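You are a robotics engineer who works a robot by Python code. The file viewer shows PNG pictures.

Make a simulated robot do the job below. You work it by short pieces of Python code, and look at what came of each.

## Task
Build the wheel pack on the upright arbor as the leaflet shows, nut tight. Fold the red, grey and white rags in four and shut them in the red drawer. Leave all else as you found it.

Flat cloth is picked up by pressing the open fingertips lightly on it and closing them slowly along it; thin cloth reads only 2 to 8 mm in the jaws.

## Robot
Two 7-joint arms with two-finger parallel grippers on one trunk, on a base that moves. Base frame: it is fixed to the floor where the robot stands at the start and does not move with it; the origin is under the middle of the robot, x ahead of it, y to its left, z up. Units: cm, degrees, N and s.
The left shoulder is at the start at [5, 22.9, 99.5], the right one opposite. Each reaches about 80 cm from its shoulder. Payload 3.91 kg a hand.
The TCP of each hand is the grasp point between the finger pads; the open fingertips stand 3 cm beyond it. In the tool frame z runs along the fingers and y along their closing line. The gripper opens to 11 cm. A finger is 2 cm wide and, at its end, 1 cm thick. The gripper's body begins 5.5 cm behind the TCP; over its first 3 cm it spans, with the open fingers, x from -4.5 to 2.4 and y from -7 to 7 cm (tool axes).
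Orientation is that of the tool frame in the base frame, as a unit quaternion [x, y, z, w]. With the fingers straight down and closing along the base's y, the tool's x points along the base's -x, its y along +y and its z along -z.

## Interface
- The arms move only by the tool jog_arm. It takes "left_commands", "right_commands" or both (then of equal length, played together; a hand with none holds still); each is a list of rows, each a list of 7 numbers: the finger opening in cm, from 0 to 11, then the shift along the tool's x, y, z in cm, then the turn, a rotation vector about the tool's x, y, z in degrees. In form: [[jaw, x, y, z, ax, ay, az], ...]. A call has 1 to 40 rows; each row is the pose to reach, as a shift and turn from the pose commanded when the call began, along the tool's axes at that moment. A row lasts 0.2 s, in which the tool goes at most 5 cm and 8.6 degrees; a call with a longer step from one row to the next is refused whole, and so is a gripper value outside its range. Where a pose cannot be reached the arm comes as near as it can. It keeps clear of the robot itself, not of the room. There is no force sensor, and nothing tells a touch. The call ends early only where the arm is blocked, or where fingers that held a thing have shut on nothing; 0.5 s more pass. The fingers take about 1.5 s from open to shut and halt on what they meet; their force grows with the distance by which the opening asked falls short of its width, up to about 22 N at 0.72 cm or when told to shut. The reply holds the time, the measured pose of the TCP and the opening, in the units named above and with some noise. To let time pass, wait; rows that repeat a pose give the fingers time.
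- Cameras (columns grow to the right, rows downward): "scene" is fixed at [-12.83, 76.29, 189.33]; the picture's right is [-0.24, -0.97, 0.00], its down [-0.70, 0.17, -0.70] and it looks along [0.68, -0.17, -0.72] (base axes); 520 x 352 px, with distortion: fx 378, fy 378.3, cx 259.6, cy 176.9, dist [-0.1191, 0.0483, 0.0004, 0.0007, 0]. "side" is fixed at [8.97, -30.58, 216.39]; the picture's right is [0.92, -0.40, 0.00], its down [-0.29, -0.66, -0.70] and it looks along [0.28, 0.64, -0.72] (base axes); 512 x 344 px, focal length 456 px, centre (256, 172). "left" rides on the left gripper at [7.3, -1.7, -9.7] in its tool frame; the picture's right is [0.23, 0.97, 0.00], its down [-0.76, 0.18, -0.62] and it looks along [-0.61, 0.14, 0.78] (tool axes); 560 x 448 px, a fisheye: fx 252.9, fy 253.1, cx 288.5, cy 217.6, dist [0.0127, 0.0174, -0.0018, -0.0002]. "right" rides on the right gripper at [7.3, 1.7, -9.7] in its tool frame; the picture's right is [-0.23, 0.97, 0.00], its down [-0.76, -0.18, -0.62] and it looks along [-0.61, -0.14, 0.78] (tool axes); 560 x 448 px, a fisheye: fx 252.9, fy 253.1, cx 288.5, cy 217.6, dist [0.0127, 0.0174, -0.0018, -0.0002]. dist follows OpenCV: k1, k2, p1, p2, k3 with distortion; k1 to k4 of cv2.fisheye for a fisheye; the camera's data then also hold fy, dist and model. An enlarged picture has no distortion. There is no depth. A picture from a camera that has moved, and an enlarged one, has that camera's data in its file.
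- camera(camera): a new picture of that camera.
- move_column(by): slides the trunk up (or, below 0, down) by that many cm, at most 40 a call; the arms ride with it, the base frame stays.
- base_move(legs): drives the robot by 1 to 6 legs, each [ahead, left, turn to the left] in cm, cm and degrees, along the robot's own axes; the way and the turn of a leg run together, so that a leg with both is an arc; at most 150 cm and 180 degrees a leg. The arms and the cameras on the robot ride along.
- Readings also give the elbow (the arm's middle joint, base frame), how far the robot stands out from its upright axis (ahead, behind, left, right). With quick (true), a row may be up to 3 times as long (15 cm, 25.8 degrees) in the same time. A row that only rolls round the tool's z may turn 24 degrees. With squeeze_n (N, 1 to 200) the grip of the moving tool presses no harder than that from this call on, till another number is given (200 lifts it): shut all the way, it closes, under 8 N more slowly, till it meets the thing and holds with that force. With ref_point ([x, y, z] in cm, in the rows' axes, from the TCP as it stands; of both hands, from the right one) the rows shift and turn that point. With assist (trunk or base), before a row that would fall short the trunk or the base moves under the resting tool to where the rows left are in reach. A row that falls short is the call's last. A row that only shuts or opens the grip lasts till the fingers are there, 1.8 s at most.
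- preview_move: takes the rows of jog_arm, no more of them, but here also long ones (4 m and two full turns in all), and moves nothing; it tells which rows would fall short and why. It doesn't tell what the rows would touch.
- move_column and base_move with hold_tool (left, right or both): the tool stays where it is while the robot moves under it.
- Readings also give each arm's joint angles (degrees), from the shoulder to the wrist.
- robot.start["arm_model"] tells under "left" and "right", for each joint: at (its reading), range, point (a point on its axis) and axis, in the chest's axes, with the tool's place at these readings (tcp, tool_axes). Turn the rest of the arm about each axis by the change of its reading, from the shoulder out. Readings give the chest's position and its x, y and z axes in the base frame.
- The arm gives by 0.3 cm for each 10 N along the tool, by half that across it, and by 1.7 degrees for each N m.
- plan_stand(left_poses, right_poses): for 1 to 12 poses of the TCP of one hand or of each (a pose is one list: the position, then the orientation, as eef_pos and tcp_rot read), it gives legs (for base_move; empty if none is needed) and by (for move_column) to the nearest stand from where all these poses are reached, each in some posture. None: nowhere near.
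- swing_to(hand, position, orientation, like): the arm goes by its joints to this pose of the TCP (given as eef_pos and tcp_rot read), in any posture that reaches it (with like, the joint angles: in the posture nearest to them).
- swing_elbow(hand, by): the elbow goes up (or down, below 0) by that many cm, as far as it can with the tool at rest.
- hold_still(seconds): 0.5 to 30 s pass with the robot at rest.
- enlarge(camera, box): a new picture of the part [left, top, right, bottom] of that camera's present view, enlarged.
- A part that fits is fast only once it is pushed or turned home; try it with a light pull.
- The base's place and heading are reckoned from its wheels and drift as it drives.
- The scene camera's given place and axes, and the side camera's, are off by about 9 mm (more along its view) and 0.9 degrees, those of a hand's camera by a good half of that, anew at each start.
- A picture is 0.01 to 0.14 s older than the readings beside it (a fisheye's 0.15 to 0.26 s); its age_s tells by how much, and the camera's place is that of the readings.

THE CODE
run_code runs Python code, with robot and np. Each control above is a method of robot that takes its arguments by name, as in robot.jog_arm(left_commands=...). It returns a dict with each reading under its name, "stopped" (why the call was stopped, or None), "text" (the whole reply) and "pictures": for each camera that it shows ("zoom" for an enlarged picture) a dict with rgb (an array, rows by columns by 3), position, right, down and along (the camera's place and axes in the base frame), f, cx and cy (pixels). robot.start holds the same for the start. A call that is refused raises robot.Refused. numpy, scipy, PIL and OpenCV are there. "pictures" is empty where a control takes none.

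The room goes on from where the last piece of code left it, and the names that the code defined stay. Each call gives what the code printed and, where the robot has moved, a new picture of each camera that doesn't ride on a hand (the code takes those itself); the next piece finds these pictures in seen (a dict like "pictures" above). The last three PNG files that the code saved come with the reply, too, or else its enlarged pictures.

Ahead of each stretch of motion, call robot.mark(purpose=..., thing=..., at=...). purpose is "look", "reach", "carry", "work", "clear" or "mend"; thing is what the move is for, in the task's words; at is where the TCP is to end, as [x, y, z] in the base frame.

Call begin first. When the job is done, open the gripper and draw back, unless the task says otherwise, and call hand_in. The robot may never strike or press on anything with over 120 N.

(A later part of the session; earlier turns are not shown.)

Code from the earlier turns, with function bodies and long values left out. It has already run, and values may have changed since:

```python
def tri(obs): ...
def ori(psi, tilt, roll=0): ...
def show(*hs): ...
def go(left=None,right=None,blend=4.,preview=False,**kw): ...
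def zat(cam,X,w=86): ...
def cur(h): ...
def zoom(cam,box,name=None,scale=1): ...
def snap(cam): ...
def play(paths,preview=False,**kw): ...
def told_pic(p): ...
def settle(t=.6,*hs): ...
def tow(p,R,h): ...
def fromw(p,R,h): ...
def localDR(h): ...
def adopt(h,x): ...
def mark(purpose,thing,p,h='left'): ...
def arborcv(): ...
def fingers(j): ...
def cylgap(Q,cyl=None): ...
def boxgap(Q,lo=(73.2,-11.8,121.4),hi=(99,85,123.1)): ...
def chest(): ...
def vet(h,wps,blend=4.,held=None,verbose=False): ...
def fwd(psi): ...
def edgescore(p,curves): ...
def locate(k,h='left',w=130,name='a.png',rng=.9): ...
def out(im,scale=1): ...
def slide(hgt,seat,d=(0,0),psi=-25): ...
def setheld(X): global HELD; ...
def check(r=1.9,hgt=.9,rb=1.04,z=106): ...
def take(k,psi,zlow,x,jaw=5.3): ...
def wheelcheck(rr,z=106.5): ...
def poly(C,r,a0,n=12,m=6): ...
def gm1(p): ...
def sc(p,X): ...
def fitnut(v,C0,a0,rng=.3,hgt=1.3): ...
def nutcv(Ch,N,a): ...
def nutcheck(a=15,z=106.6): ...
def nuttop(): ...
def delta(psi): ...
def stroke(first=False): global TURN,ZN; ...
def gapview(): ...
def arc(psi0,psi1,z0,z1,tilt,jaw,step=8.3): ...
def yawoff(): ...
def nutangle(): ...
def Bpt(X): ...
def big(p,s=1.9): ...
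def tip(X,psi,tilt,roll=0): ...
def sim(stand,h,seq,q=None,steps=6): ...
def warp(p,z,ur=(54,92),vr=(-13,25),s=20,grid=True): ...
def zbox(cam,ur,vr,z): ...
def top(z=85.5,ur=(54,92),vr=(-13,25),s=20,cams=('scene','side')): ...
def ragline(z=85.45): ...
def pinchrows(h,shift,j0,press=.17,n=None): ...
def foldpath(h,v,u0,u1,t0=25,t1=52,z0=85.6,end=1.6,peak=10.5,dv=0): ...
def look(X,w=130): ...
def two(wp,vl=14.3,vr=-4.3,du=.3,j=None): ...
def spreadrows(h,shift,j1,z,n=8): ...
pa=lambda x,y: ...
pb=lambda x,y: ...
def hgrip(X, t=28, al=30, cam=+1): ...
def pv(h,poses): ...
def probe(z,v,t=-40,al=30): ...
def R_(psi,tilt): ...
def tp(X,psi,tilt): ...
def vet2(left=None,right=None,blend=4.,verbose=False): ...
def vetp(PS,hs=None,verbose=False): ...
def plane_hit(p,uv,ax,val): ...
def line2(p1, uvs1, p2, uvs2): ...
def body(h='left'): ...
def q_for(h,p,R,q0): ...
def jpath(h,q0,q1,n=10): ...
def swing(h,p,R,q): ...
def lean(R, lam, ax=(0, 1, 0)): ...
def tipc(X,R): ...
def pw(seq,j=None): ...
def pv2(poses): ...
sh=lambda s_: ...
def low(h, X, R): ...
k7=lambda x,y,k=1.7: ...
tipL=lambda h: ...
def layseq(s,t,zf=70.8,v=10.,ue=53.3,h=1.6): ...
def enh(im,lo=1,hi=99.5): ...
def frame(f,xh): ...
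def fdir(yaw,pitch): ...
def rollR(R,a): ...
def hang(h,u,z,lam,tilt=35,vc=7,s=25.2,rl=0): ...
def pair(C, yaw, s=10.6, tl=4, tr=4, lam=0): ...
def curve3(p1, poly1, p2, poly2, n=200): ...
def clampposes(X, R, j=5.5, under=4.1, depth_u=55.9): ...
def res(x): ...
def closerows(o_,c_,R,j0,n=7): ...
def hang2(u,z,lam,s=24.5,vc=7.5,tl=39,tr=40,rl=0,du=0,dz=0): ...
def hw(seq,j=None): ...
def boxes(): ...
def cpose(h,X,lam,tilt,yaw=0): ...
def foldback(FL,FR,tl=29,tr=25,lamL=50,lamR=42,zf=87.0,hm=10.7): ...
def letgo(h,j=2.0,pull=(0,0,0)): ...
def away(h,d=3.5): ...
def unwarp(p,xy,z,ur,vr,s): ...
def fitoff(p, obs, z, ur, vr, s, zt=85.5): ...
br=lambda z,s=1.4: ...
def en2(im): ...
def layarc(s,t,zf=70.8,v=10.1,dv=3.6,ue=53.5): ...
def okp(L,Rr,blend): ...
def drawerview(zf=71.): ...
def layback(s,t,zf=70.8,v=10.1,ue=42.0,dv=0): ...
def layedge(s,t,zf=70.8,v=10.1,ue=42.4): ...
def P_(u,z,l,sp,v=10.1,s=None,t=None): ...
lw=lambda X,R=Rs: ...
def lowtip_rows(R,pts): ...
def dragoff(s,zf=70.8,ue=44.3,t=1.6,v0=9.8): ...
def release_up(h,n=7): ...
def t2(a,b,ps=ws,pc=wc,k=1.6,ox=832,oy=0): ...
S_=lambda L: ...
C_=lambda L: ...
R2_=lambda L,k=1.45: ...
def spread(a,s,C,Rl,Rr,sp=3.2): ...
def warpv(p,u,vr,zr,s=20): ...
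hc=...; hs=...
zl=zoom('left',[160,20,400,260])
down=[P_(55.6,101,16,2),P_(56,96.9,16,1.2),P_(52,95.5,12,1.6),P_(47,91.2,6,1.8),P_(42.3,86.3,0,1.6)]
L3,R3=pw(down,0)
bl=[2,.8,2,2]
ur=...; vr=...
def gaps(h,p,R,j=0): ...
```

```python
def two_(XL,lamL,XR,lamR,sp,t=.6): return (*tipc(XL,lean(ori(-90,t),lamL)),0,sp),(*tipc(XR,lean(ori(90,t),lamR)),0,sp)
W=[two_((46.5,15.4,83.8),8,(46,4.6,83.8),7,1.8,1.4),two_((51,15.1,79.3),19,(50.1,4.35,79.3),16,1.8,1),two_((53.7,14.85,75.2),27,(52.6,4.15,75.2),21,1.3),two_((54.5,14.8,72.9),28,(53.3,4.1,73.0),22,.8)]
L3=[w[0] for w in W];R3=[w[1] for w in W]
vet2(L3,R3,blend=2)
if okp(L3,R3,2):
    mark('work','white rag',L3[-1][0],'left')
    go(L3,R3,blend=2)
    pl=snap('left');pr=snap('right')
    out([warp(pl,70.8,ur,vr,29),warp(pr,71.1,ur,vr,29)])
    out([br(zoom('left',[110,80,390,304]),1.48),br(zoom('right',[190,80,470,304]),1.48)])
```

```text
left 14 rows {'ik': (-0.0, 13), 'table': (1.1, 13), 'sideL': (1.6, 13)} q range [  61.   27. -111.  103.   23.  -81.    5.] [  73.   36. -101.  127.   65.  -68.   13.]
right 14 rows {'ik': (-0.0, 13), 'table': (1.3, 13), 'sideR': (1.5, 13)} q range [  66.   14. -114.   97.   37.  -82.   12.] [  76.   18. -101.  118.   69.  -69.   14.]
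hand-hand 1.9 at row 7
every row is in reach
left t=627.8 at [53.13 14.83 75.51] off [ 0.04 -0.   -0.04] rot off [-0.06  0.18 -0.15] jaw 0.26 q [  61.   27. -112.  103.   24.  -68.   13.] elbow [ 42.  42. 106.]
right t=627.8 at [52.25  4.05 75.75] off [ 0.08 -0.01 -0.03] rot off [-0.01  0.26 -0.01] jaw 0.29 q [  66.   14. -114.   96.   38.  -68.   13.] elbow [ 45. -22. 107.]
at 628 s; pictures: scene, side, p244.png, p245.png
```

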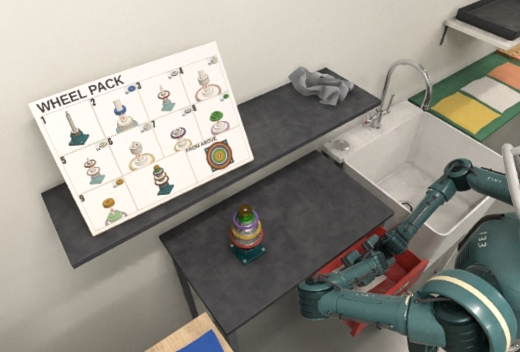

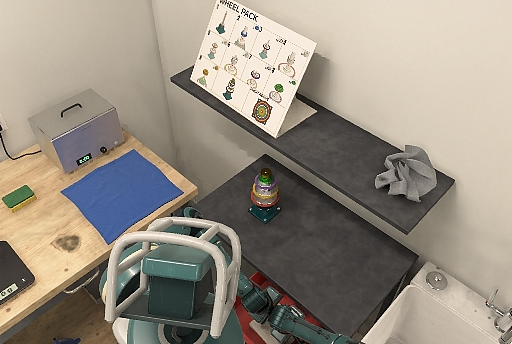

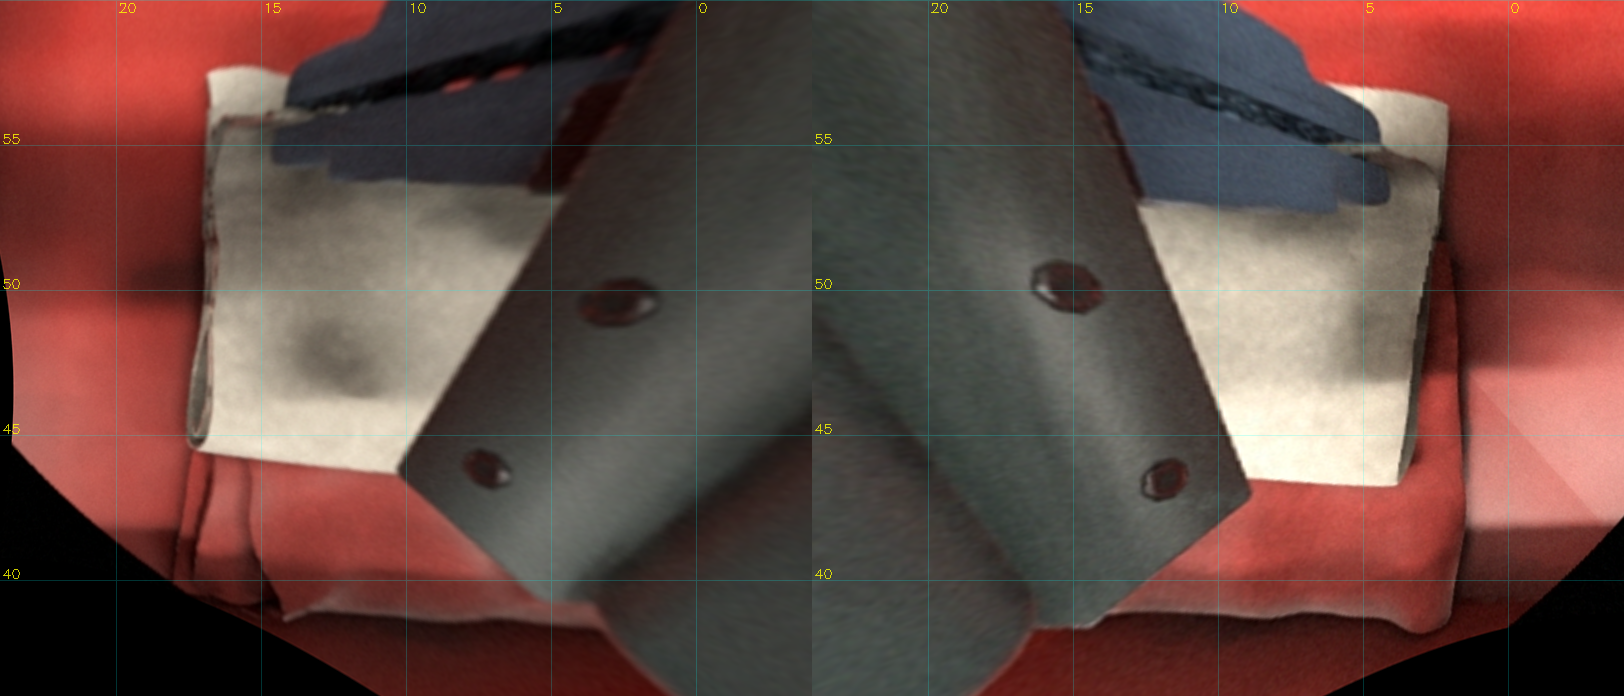

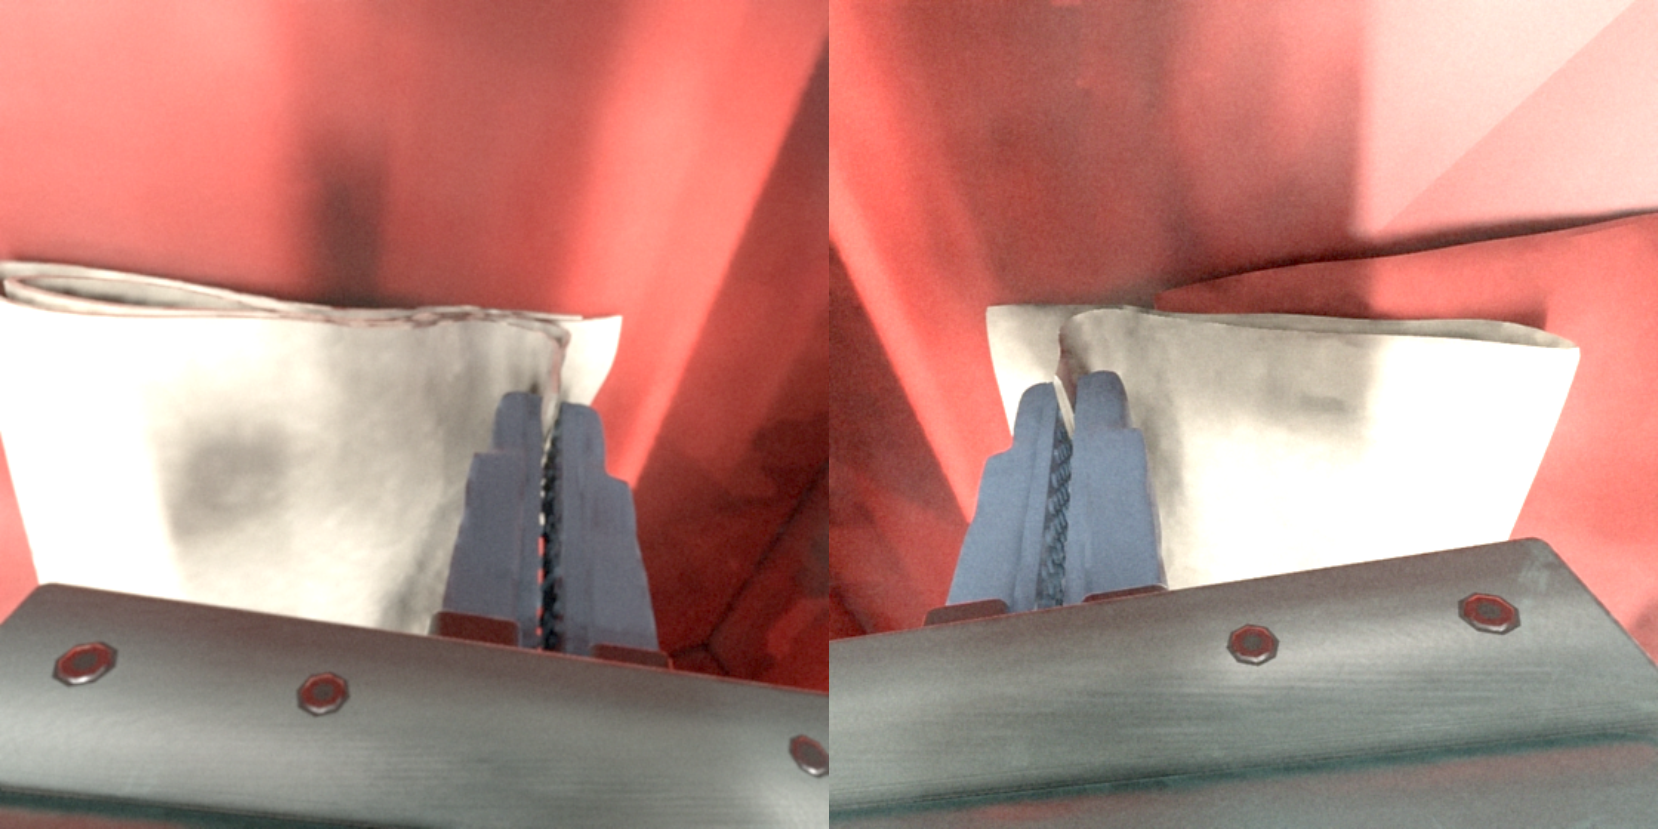

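```python
import inspect
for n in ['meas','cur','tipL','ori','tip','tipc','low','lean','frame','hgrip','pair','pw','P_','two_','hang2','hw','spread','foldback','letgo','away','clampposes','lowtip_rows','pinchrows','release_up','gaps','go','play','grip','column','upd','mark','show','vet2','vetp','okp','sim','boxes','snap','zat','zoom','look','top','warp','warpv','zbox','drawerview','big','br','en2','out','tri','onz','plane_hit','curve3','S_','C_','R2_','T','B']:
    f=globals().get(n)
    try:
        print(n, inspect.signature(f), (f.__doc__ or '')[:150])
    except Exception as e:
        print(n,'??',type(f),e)
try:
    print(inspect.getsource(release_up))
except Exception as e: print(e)
show()
```

```text
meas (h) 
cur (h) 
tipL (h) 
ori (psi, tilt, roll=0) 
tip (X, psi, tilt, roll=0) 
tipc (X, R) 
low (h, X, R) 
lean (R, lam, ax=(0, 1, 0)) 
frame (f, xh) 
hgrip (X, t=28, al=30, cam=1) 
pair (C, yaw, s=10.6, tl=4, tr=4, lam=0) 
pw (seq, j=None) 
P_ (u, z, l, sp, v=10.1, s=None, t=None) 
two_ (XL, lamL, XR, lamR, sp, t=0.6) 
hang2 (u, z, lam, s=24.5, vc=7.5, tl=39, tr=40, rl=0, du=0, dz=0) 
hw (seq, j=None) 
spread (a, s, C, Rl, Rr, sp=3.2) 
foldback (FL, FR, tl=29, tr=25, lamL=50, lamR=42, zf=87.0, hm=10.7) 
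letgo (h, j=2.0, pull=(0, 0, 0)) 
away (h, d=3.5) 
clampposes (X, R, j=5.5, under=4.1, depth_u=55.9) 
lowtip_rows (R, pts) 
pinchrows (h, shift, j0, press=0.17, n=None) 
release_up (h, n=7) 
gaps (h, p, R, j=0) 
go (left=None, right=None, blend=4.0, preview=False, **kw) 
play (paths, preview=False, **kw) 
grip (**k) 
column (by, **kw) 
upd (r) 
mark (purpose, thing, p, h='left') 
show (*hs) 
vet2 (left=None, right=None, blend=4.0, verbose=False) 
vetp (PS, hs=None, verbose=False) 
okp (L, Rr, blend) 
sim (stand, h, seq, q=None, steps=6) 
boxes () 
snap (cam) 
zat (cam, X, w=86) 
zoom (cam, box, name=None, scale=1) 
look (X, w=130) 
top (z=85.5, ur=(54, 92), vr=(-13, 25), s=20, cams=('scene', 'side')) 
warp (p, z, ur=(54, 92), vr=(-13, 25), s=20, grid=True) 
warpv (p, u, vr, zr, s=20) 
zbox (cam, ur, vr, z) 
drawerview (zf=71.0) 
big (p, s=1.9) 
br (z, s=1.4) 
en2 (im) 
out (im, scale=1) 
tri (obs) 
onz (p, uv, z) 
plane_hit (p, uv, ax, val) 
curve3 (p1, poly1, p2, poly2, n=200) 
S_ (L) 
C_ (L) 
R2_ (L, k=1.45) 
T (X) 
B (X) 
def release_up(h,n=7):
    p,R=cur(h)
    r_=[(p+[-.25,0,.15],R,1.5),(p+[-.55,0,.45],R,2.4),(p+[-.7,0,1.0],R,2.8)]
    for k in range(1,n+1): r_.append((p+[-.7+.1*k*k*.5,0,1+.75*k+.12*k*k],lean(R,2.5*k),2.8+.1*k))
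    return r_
at 628 s; pictures: none, as the robot has not moved
```

```python
show('left','right')
print(tipL('left'),tipL('right'))
pl=snap('left');pr=snap('right')
out([big(pl,1.5),big(pr,1.5)])
drawerview(73)
look((50,10,73),110)
```

```text
left t=627.8 at [53.13 14.83 75.51] off [ 0.04 -0.   -0.04] rot off [-0.06  0.18 -0.15] jaw 0.26 q [  61.   27. -112.  103.   24.  -68.   13.] elbow [ 42.  42. 106.]
right t=627.8 at [52.25  4.05 75.75] off [ 0.08 -0.01 -0.03] rot off [-0.01  0.26 -0.01] jaw 0.29 q [  66.   14. -114.   96.   38.  -68.   13.] elbow [ 45. -22. 107.]
[54.5 14.8 72.9] [53.3  4.1 73. ]
at 628 s; pictures: p246.png, p247.png, p248.png
```

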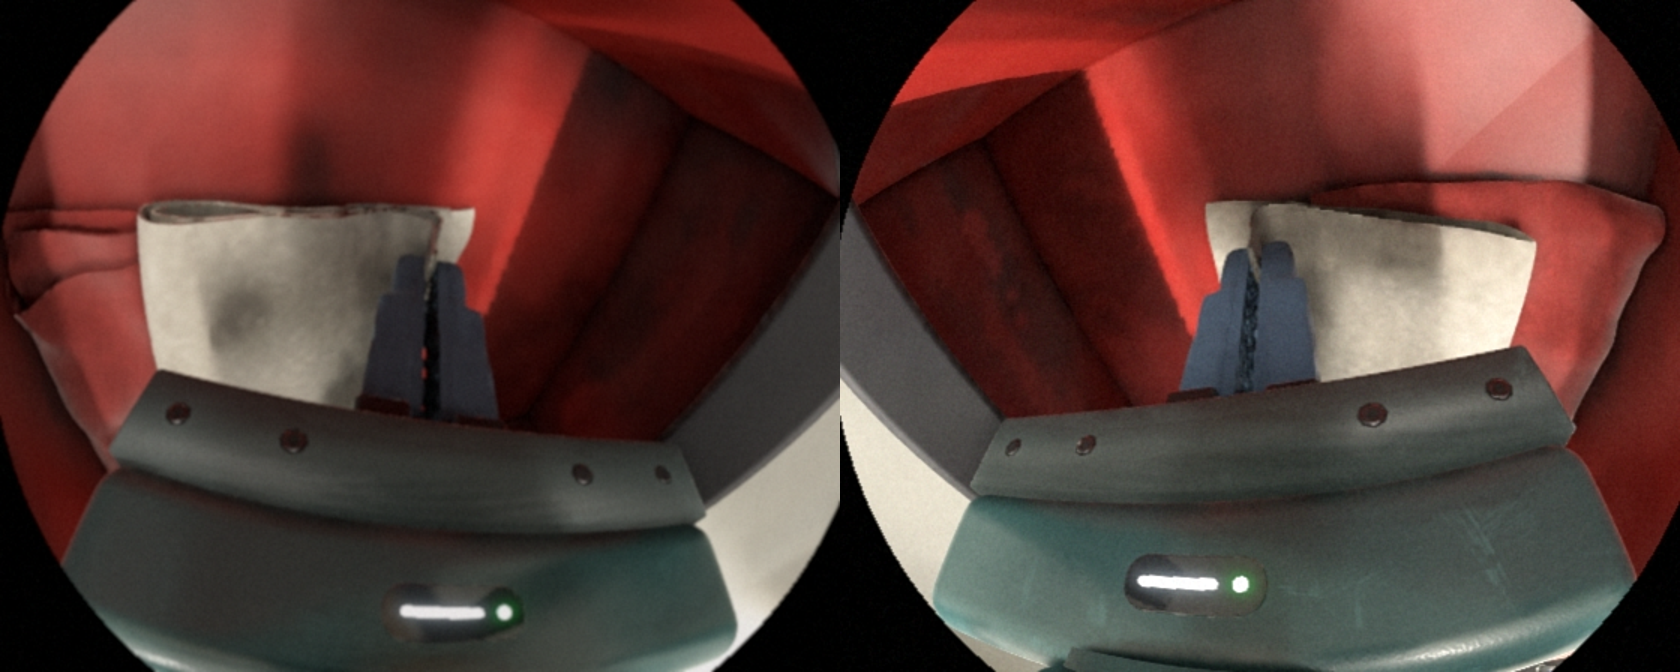

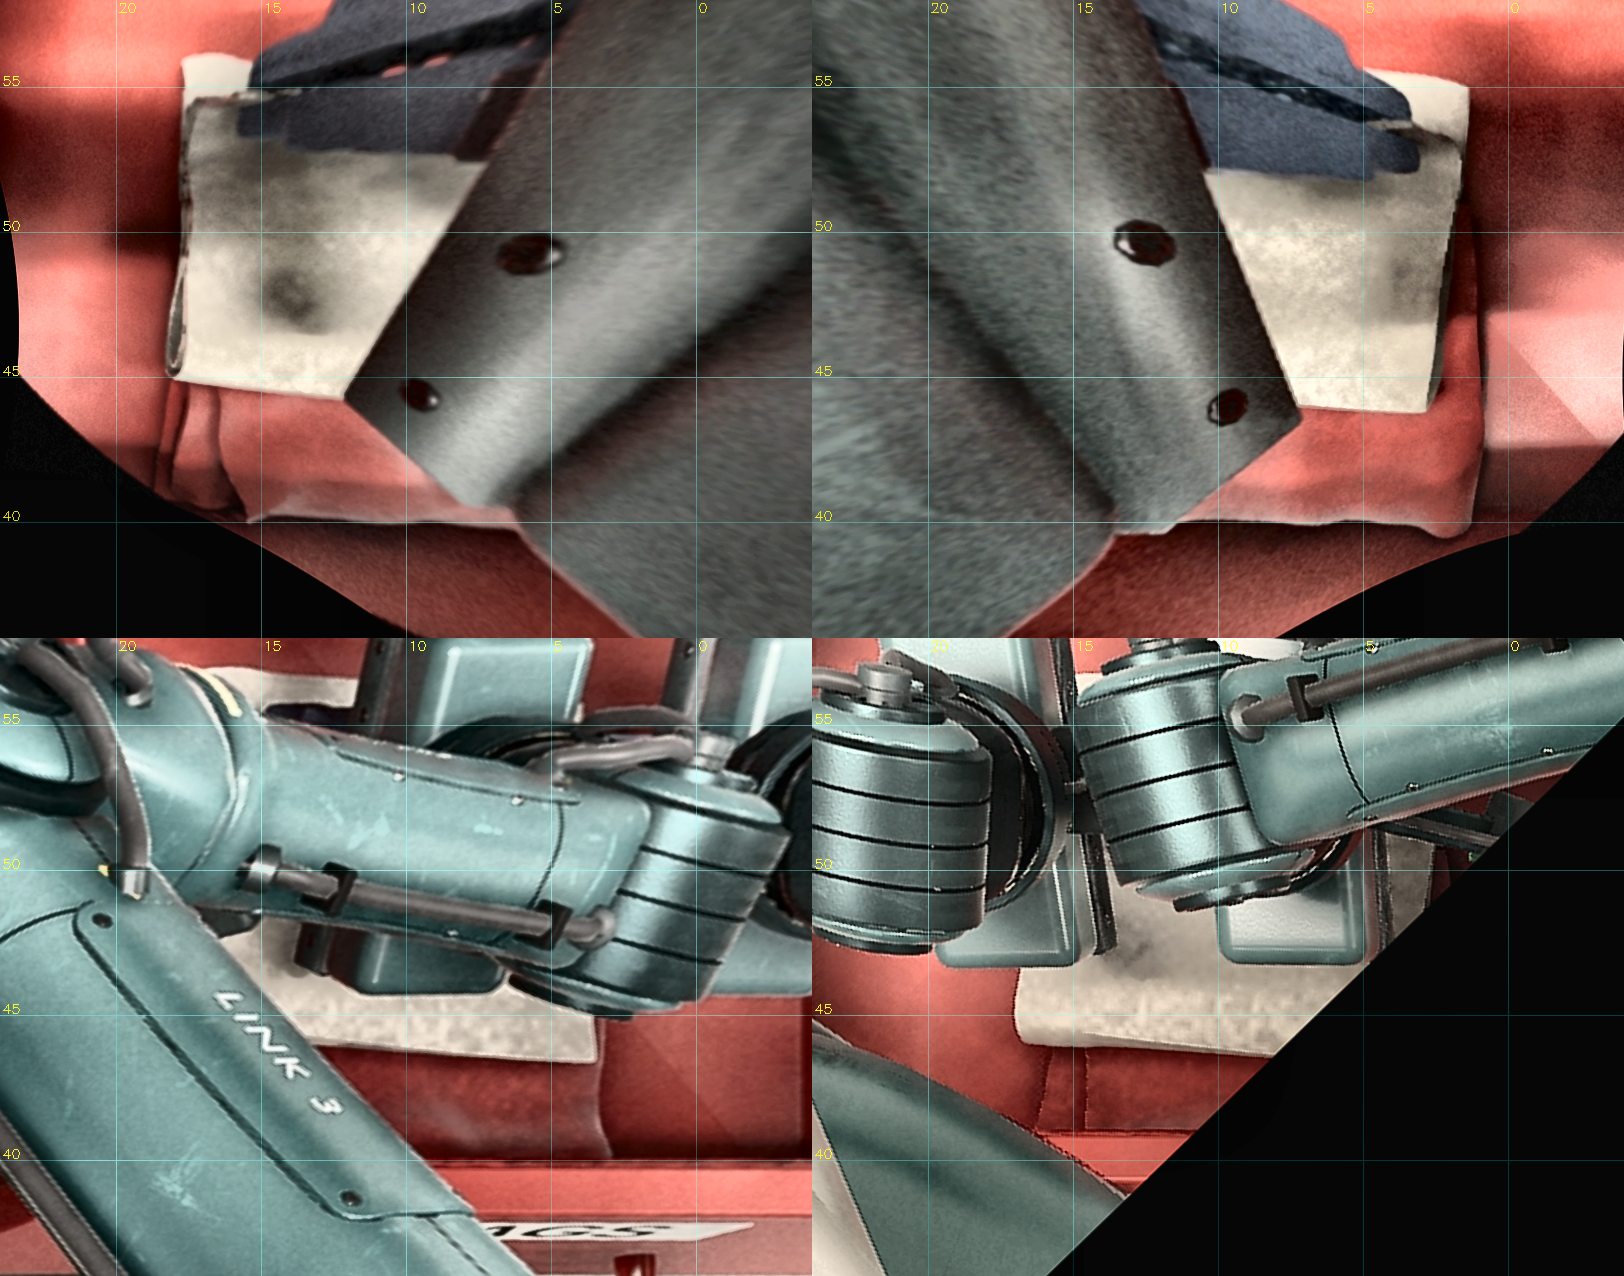

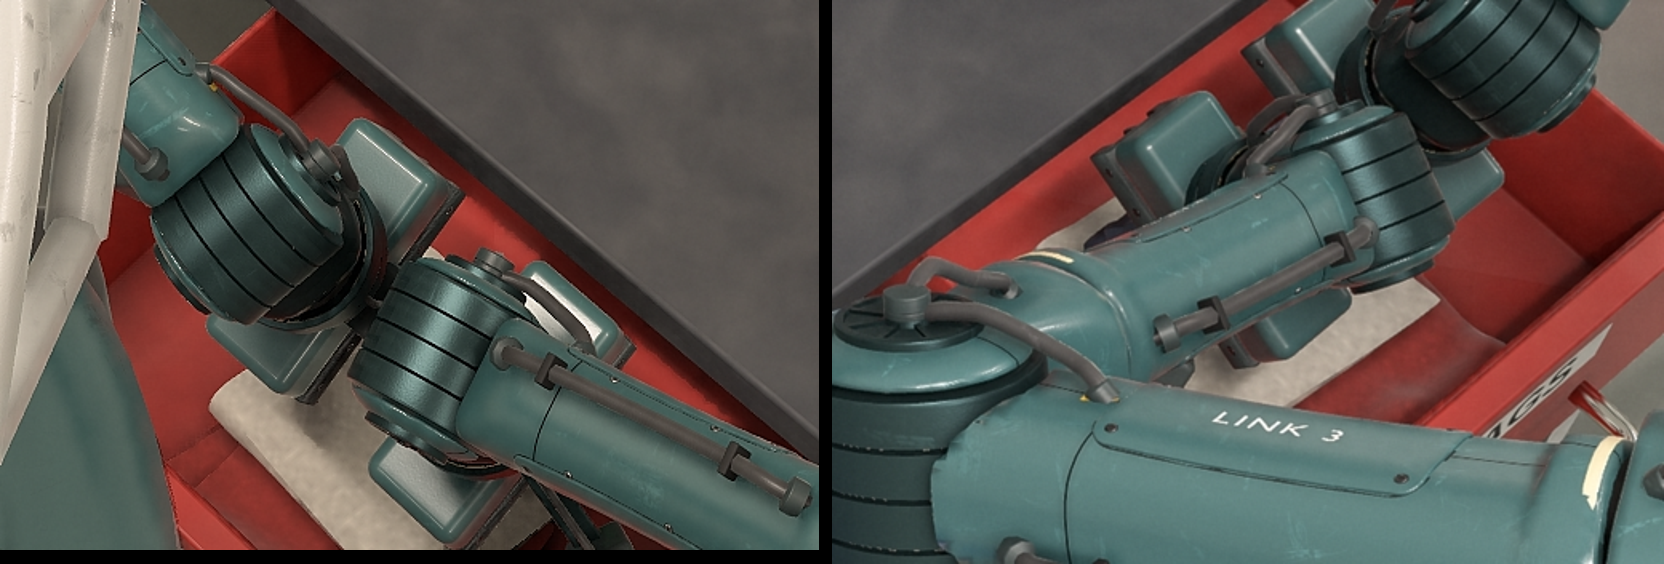

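```python
def rel2(h):
    p,R=cur(h);o=[]
    for du,dz,j in((0,.4,1.2),(-.05,.9,2.3),(-.15,1.6,3.2),(-.4,2.6,3.8),(-.9,4.0,3.8),(-1.7,5.8,3.8),(-2.7,8,3.8),(-3.8,10.5,3.8),(-4.8,13,3.8),(-5.5,15,3.8)):
        o.append((p+[du,0,dz],R,j))
    return o
PS={h:rel2(h) for h in('left','right')}
for h in PS:
    print(h,[gaps(h,*x) for x in PS[h]])
vetp(PS)
```

```text
left [{'table': np.float64(1.1), 'front': np.float64(5.0), 'sideL': np.float64(1.9), 'sideR': np.float64(15.4)}, {'table': np.float64(1.2), 'front': np.float64(5.0), 'sideL': np.float64(2.3), 'sideR': np.float64(15.4)}, {'table': np.float64(1.3), 'front': np.float64(5.1), 'sideL': np.float64(2.7), 'sideR': np.float64(15.4)}, {'table': np.float64(1.6), 'front': np.float64(5.2), 'sideL': np.float64(3.5), 'sideR': np.float64(15.5)}, {'table': np.float64(2.1), 'front': np.float64(5.5), 'sideL': np.float64(4.7), 'sideR': np.float64(15.8)}, {'table': np.float64(2.6), 'front': np.float64(5.6), 'sideL': np.float64(6.4), 'sideR': np.float64(16.2)}, {'table': np.float64(1.9), 'front': np.float64(5.8), 'sideL': np.float64(8.5), 'sideR': np.float64(17.1)}, {'table': np.float64(3.0), 'front': np.float64(6.9), 'sideL': np.float64(9.2), 'sideR': np.float64(18.3)}, {'table': np.float64(4.5), 'front': np.float64(8.8), 'sideL': np.float64(9.7), 'sideR': np.float64(19.1)}, {'table': np.float64(6.2), 'front': np.float64(8.9), 'sideL': np.float64(10.5), 'sideR': np.float64(19.5)}]
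right [{'table': np.float64(1.3), 'front': np.float64(5.1), 'sideL': np.float64(16.5), 'sideR': np.float64(1.8)}, {'table': np.float64(1.3), 'front': np.float64(5.2), 'sideL': np.float64(16.5), 'sideR': np.float64(2.3)}, {'table': np.float64(1.4), 'front': np.float64(5.4), 'sideL': np.float64(16.6), 'sideR': np.float64(3.0)}, {'table': np.float64(1.7), 'front': np.float64(5.5), 'sideL': np.float64(16.7), 'sideR': np.float64(3.9)}, {'table': np.float64(2.7), 'front': np.float64(5.6), 'sideL': np.float64(17.0), 'sideR': np.float64(5.3)}, {'table': np.float64(3.3), 'front': np.float64(5.5), 'sideL': np.float64(17.5), 'sideR': np.float64(7.1)}, {'table': np.float64(3.0), 'front': np.float64(6.0), 'sideL': np.float64(18.3), 'sideR': np.float64(8.1)}, {'table': np.float64(4.0), 'front': np.float64(7.6), 'sideL': np.float64(19.6), 'sideR': np.float64(8.2)}, {'table': np.float64(5.4), 'front': np.float64(7.6), 'sideL': np.float64(20.2), 'sideR': np.float64(8.8)}, {'table': np.float64(7.0), 'front': np.float64(7.9), 'sideL': np.float64(20.7), 'sideR': np.float64(9.8)}]
left 10 rows {'ik': (-0.0, 9), 'table': (1.1, 0), 'table.f': (1.9, 6), 'sideL': (1.9, 0)} q range [  62.   27. -112.  104.   24.  -90.   13.] [  73.   32. -105.  132.   36.  -68.   16.]
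right 10 rows {'ik': (-0.0, 9), 'table': (1.3, 0), 'table.f': (2.8, 4), 'sideR': (1.8, 0)} q range [  66.   14. -114.   97.   37.  -89.   14.] [  79.   17. -104.  123.   50.  -69.   21.]
hand-hand 1.9 at row 0
at 628 s; pictures: none, as the robot has not moved
```

```python
mark('clear','white rag',PS['left'][-1][0],'left')
play(PS);show('left','right')
pl=snap('left');pr=snap('right')
out([big(pl,1.5),big(pr,1.5)])
drawerview(73)
```

```text
left t=630.3 at [47.69 14.83 90.58] off [0.1  0.   0.03] rot off [ 0.04 -0.03 -0.03] jaw 3.84 q [  73.   32. -104.  132.   36.  -90.   16.] elbow [ 43.  44. 112.]
right t=630.3 at [46.72  3.96 90.87] off [ 0.04 -0.11  0.09] rot off [0.03 0.17 0.16] jaw 3.84 q [  80.   17. -104.  123.   51.  -88.   21.] elbow [ 47. -24. 114.]
at 630 s; pictures: scene, side, p249.png, p250.png
```

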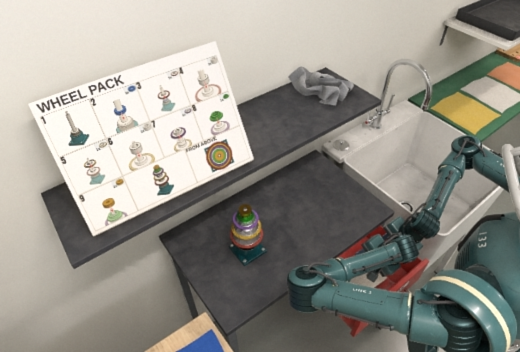

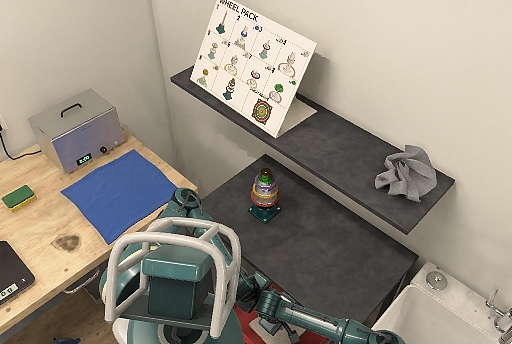

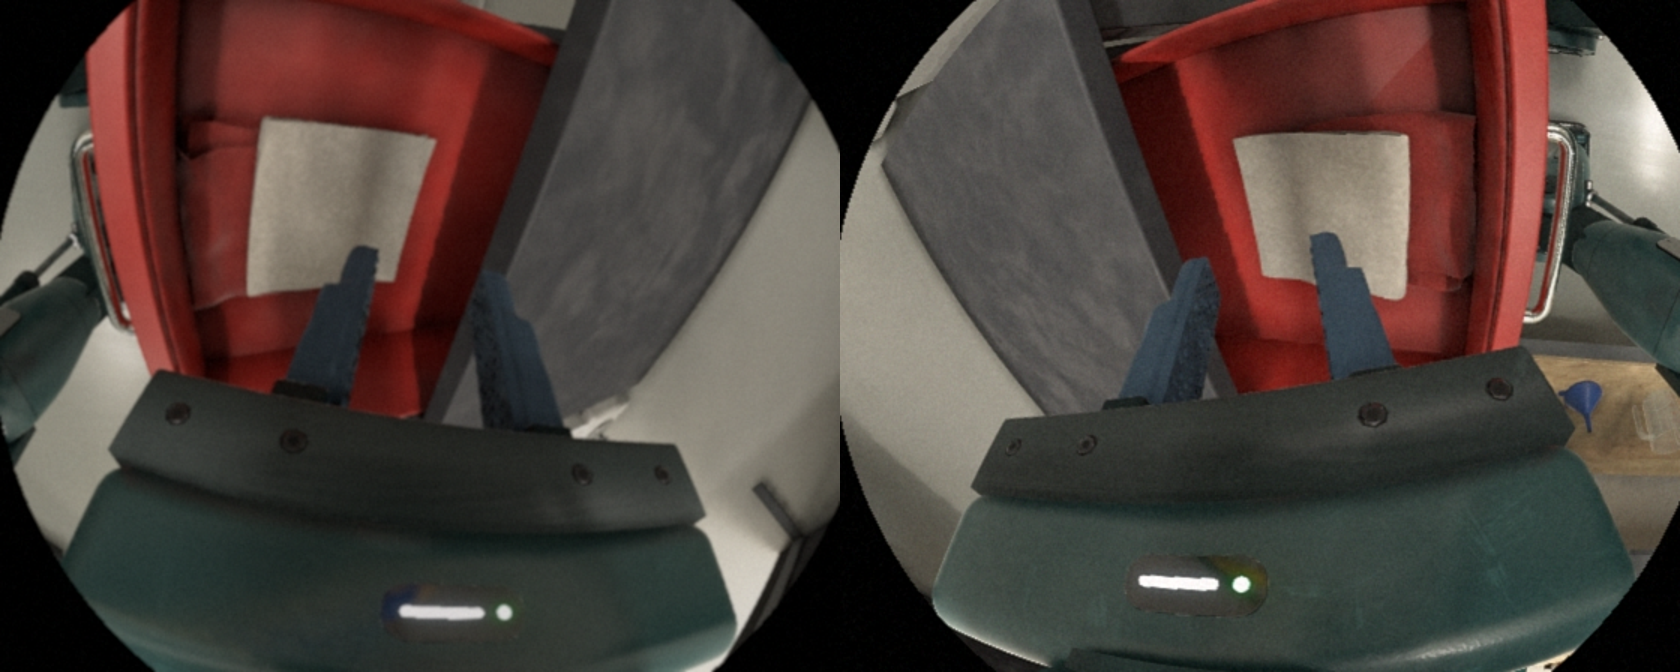

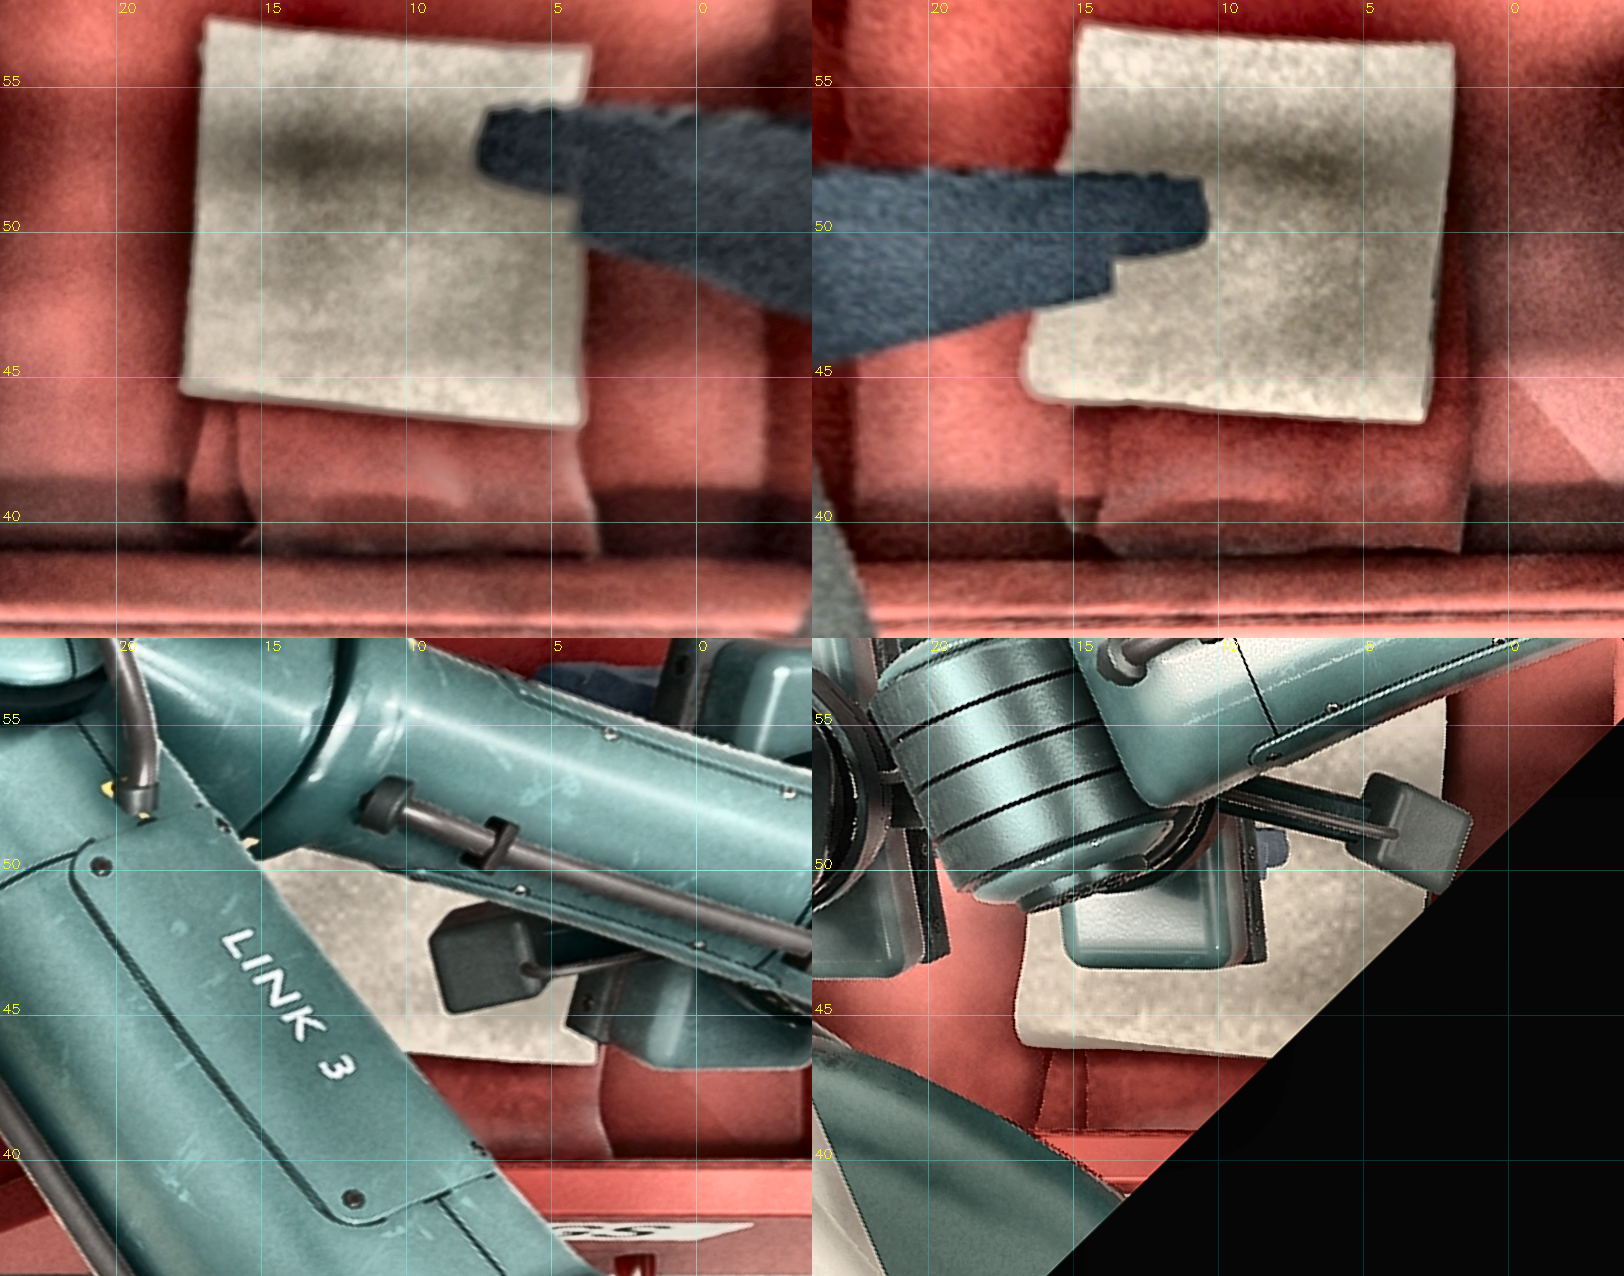

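```python
gs=zat('side',(86,-1,126),80);gc=zat('scene',(86,-1,126),80)
print(gs['rgb'].shape,gc['rgb'].shape)
out([big(gs,1.6),big(gc,1.6)])
out([en2(big(gs,1.6)),en2(big(gc,1.6))])
out([warp(gs,123.6,(72,100),(-14,14),28),warp(gc,123.6,(72,100),(-14,14),28)])
```

```text
(344, 512, 3) (353, 520, 3)
at 630 s; pictures: p251.png, p252.png, p253.png
```

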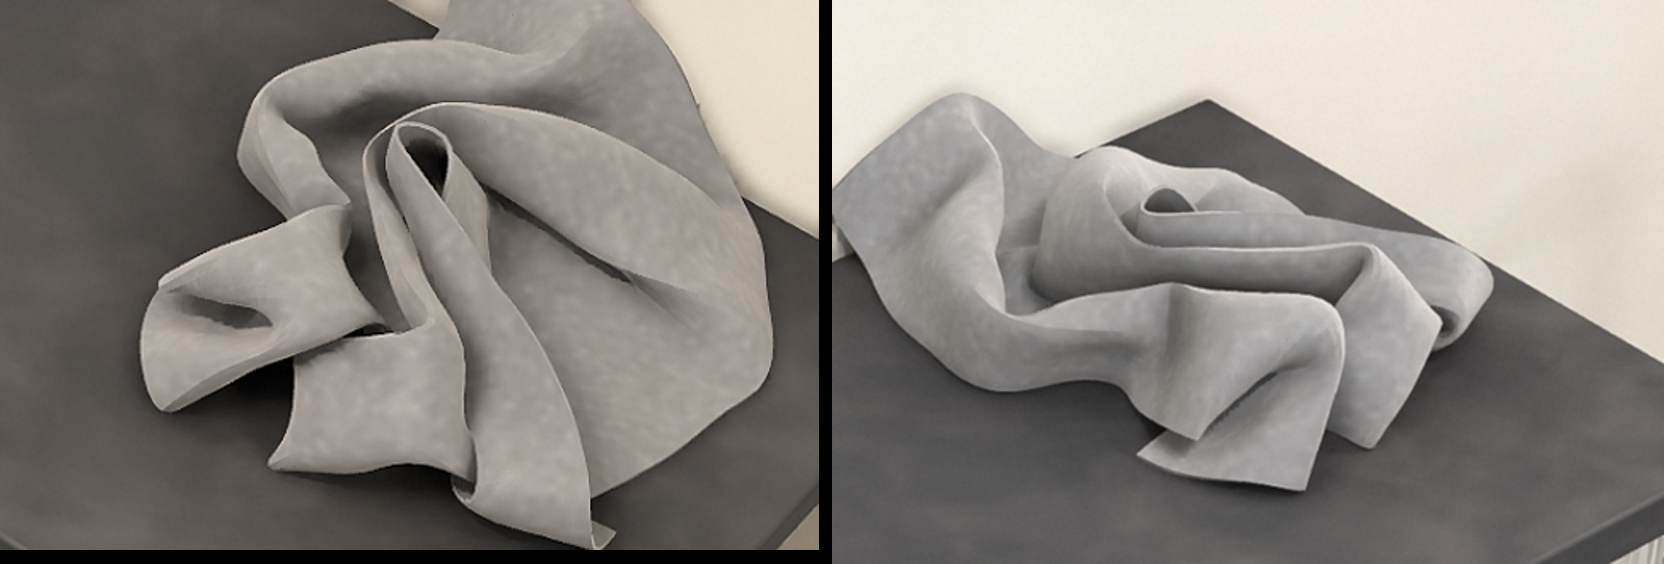

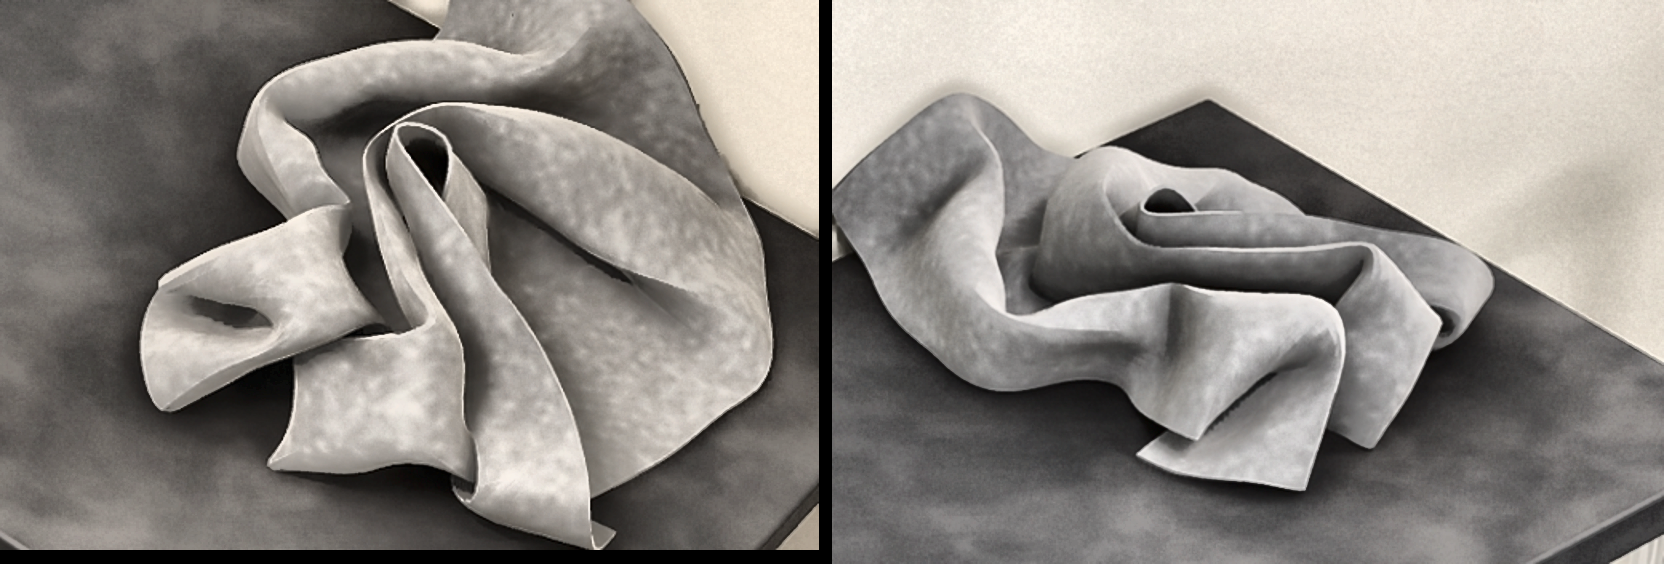

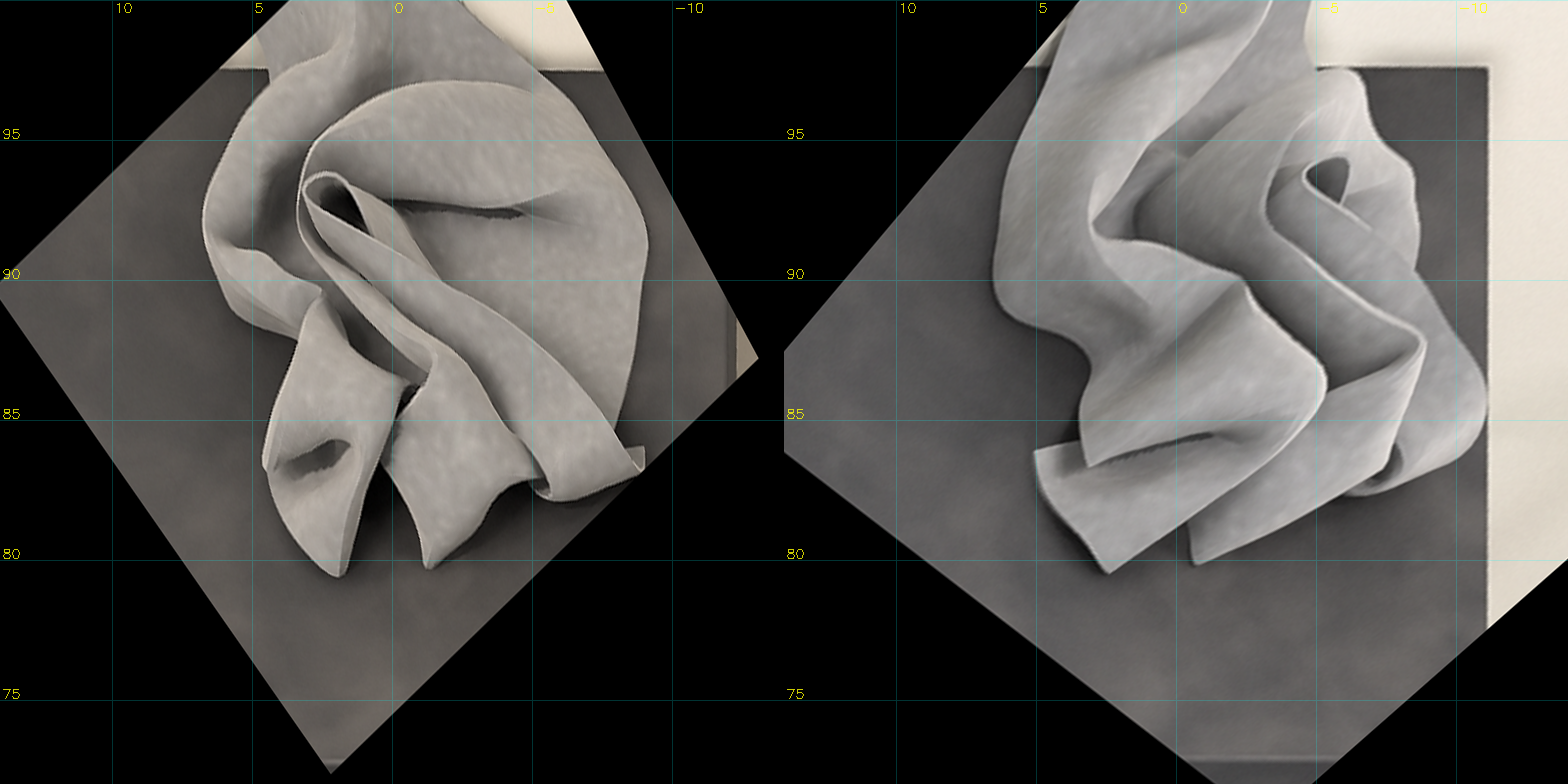

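```python
gs=zat('side',(85,-2,125),86);gc=zat('scene',(86,-1,126),86)
out(en2(big(gs,3)));out(en2(big(gc,3)))
```

```text
at 630 s; pictures: p254.png, p255.png
```

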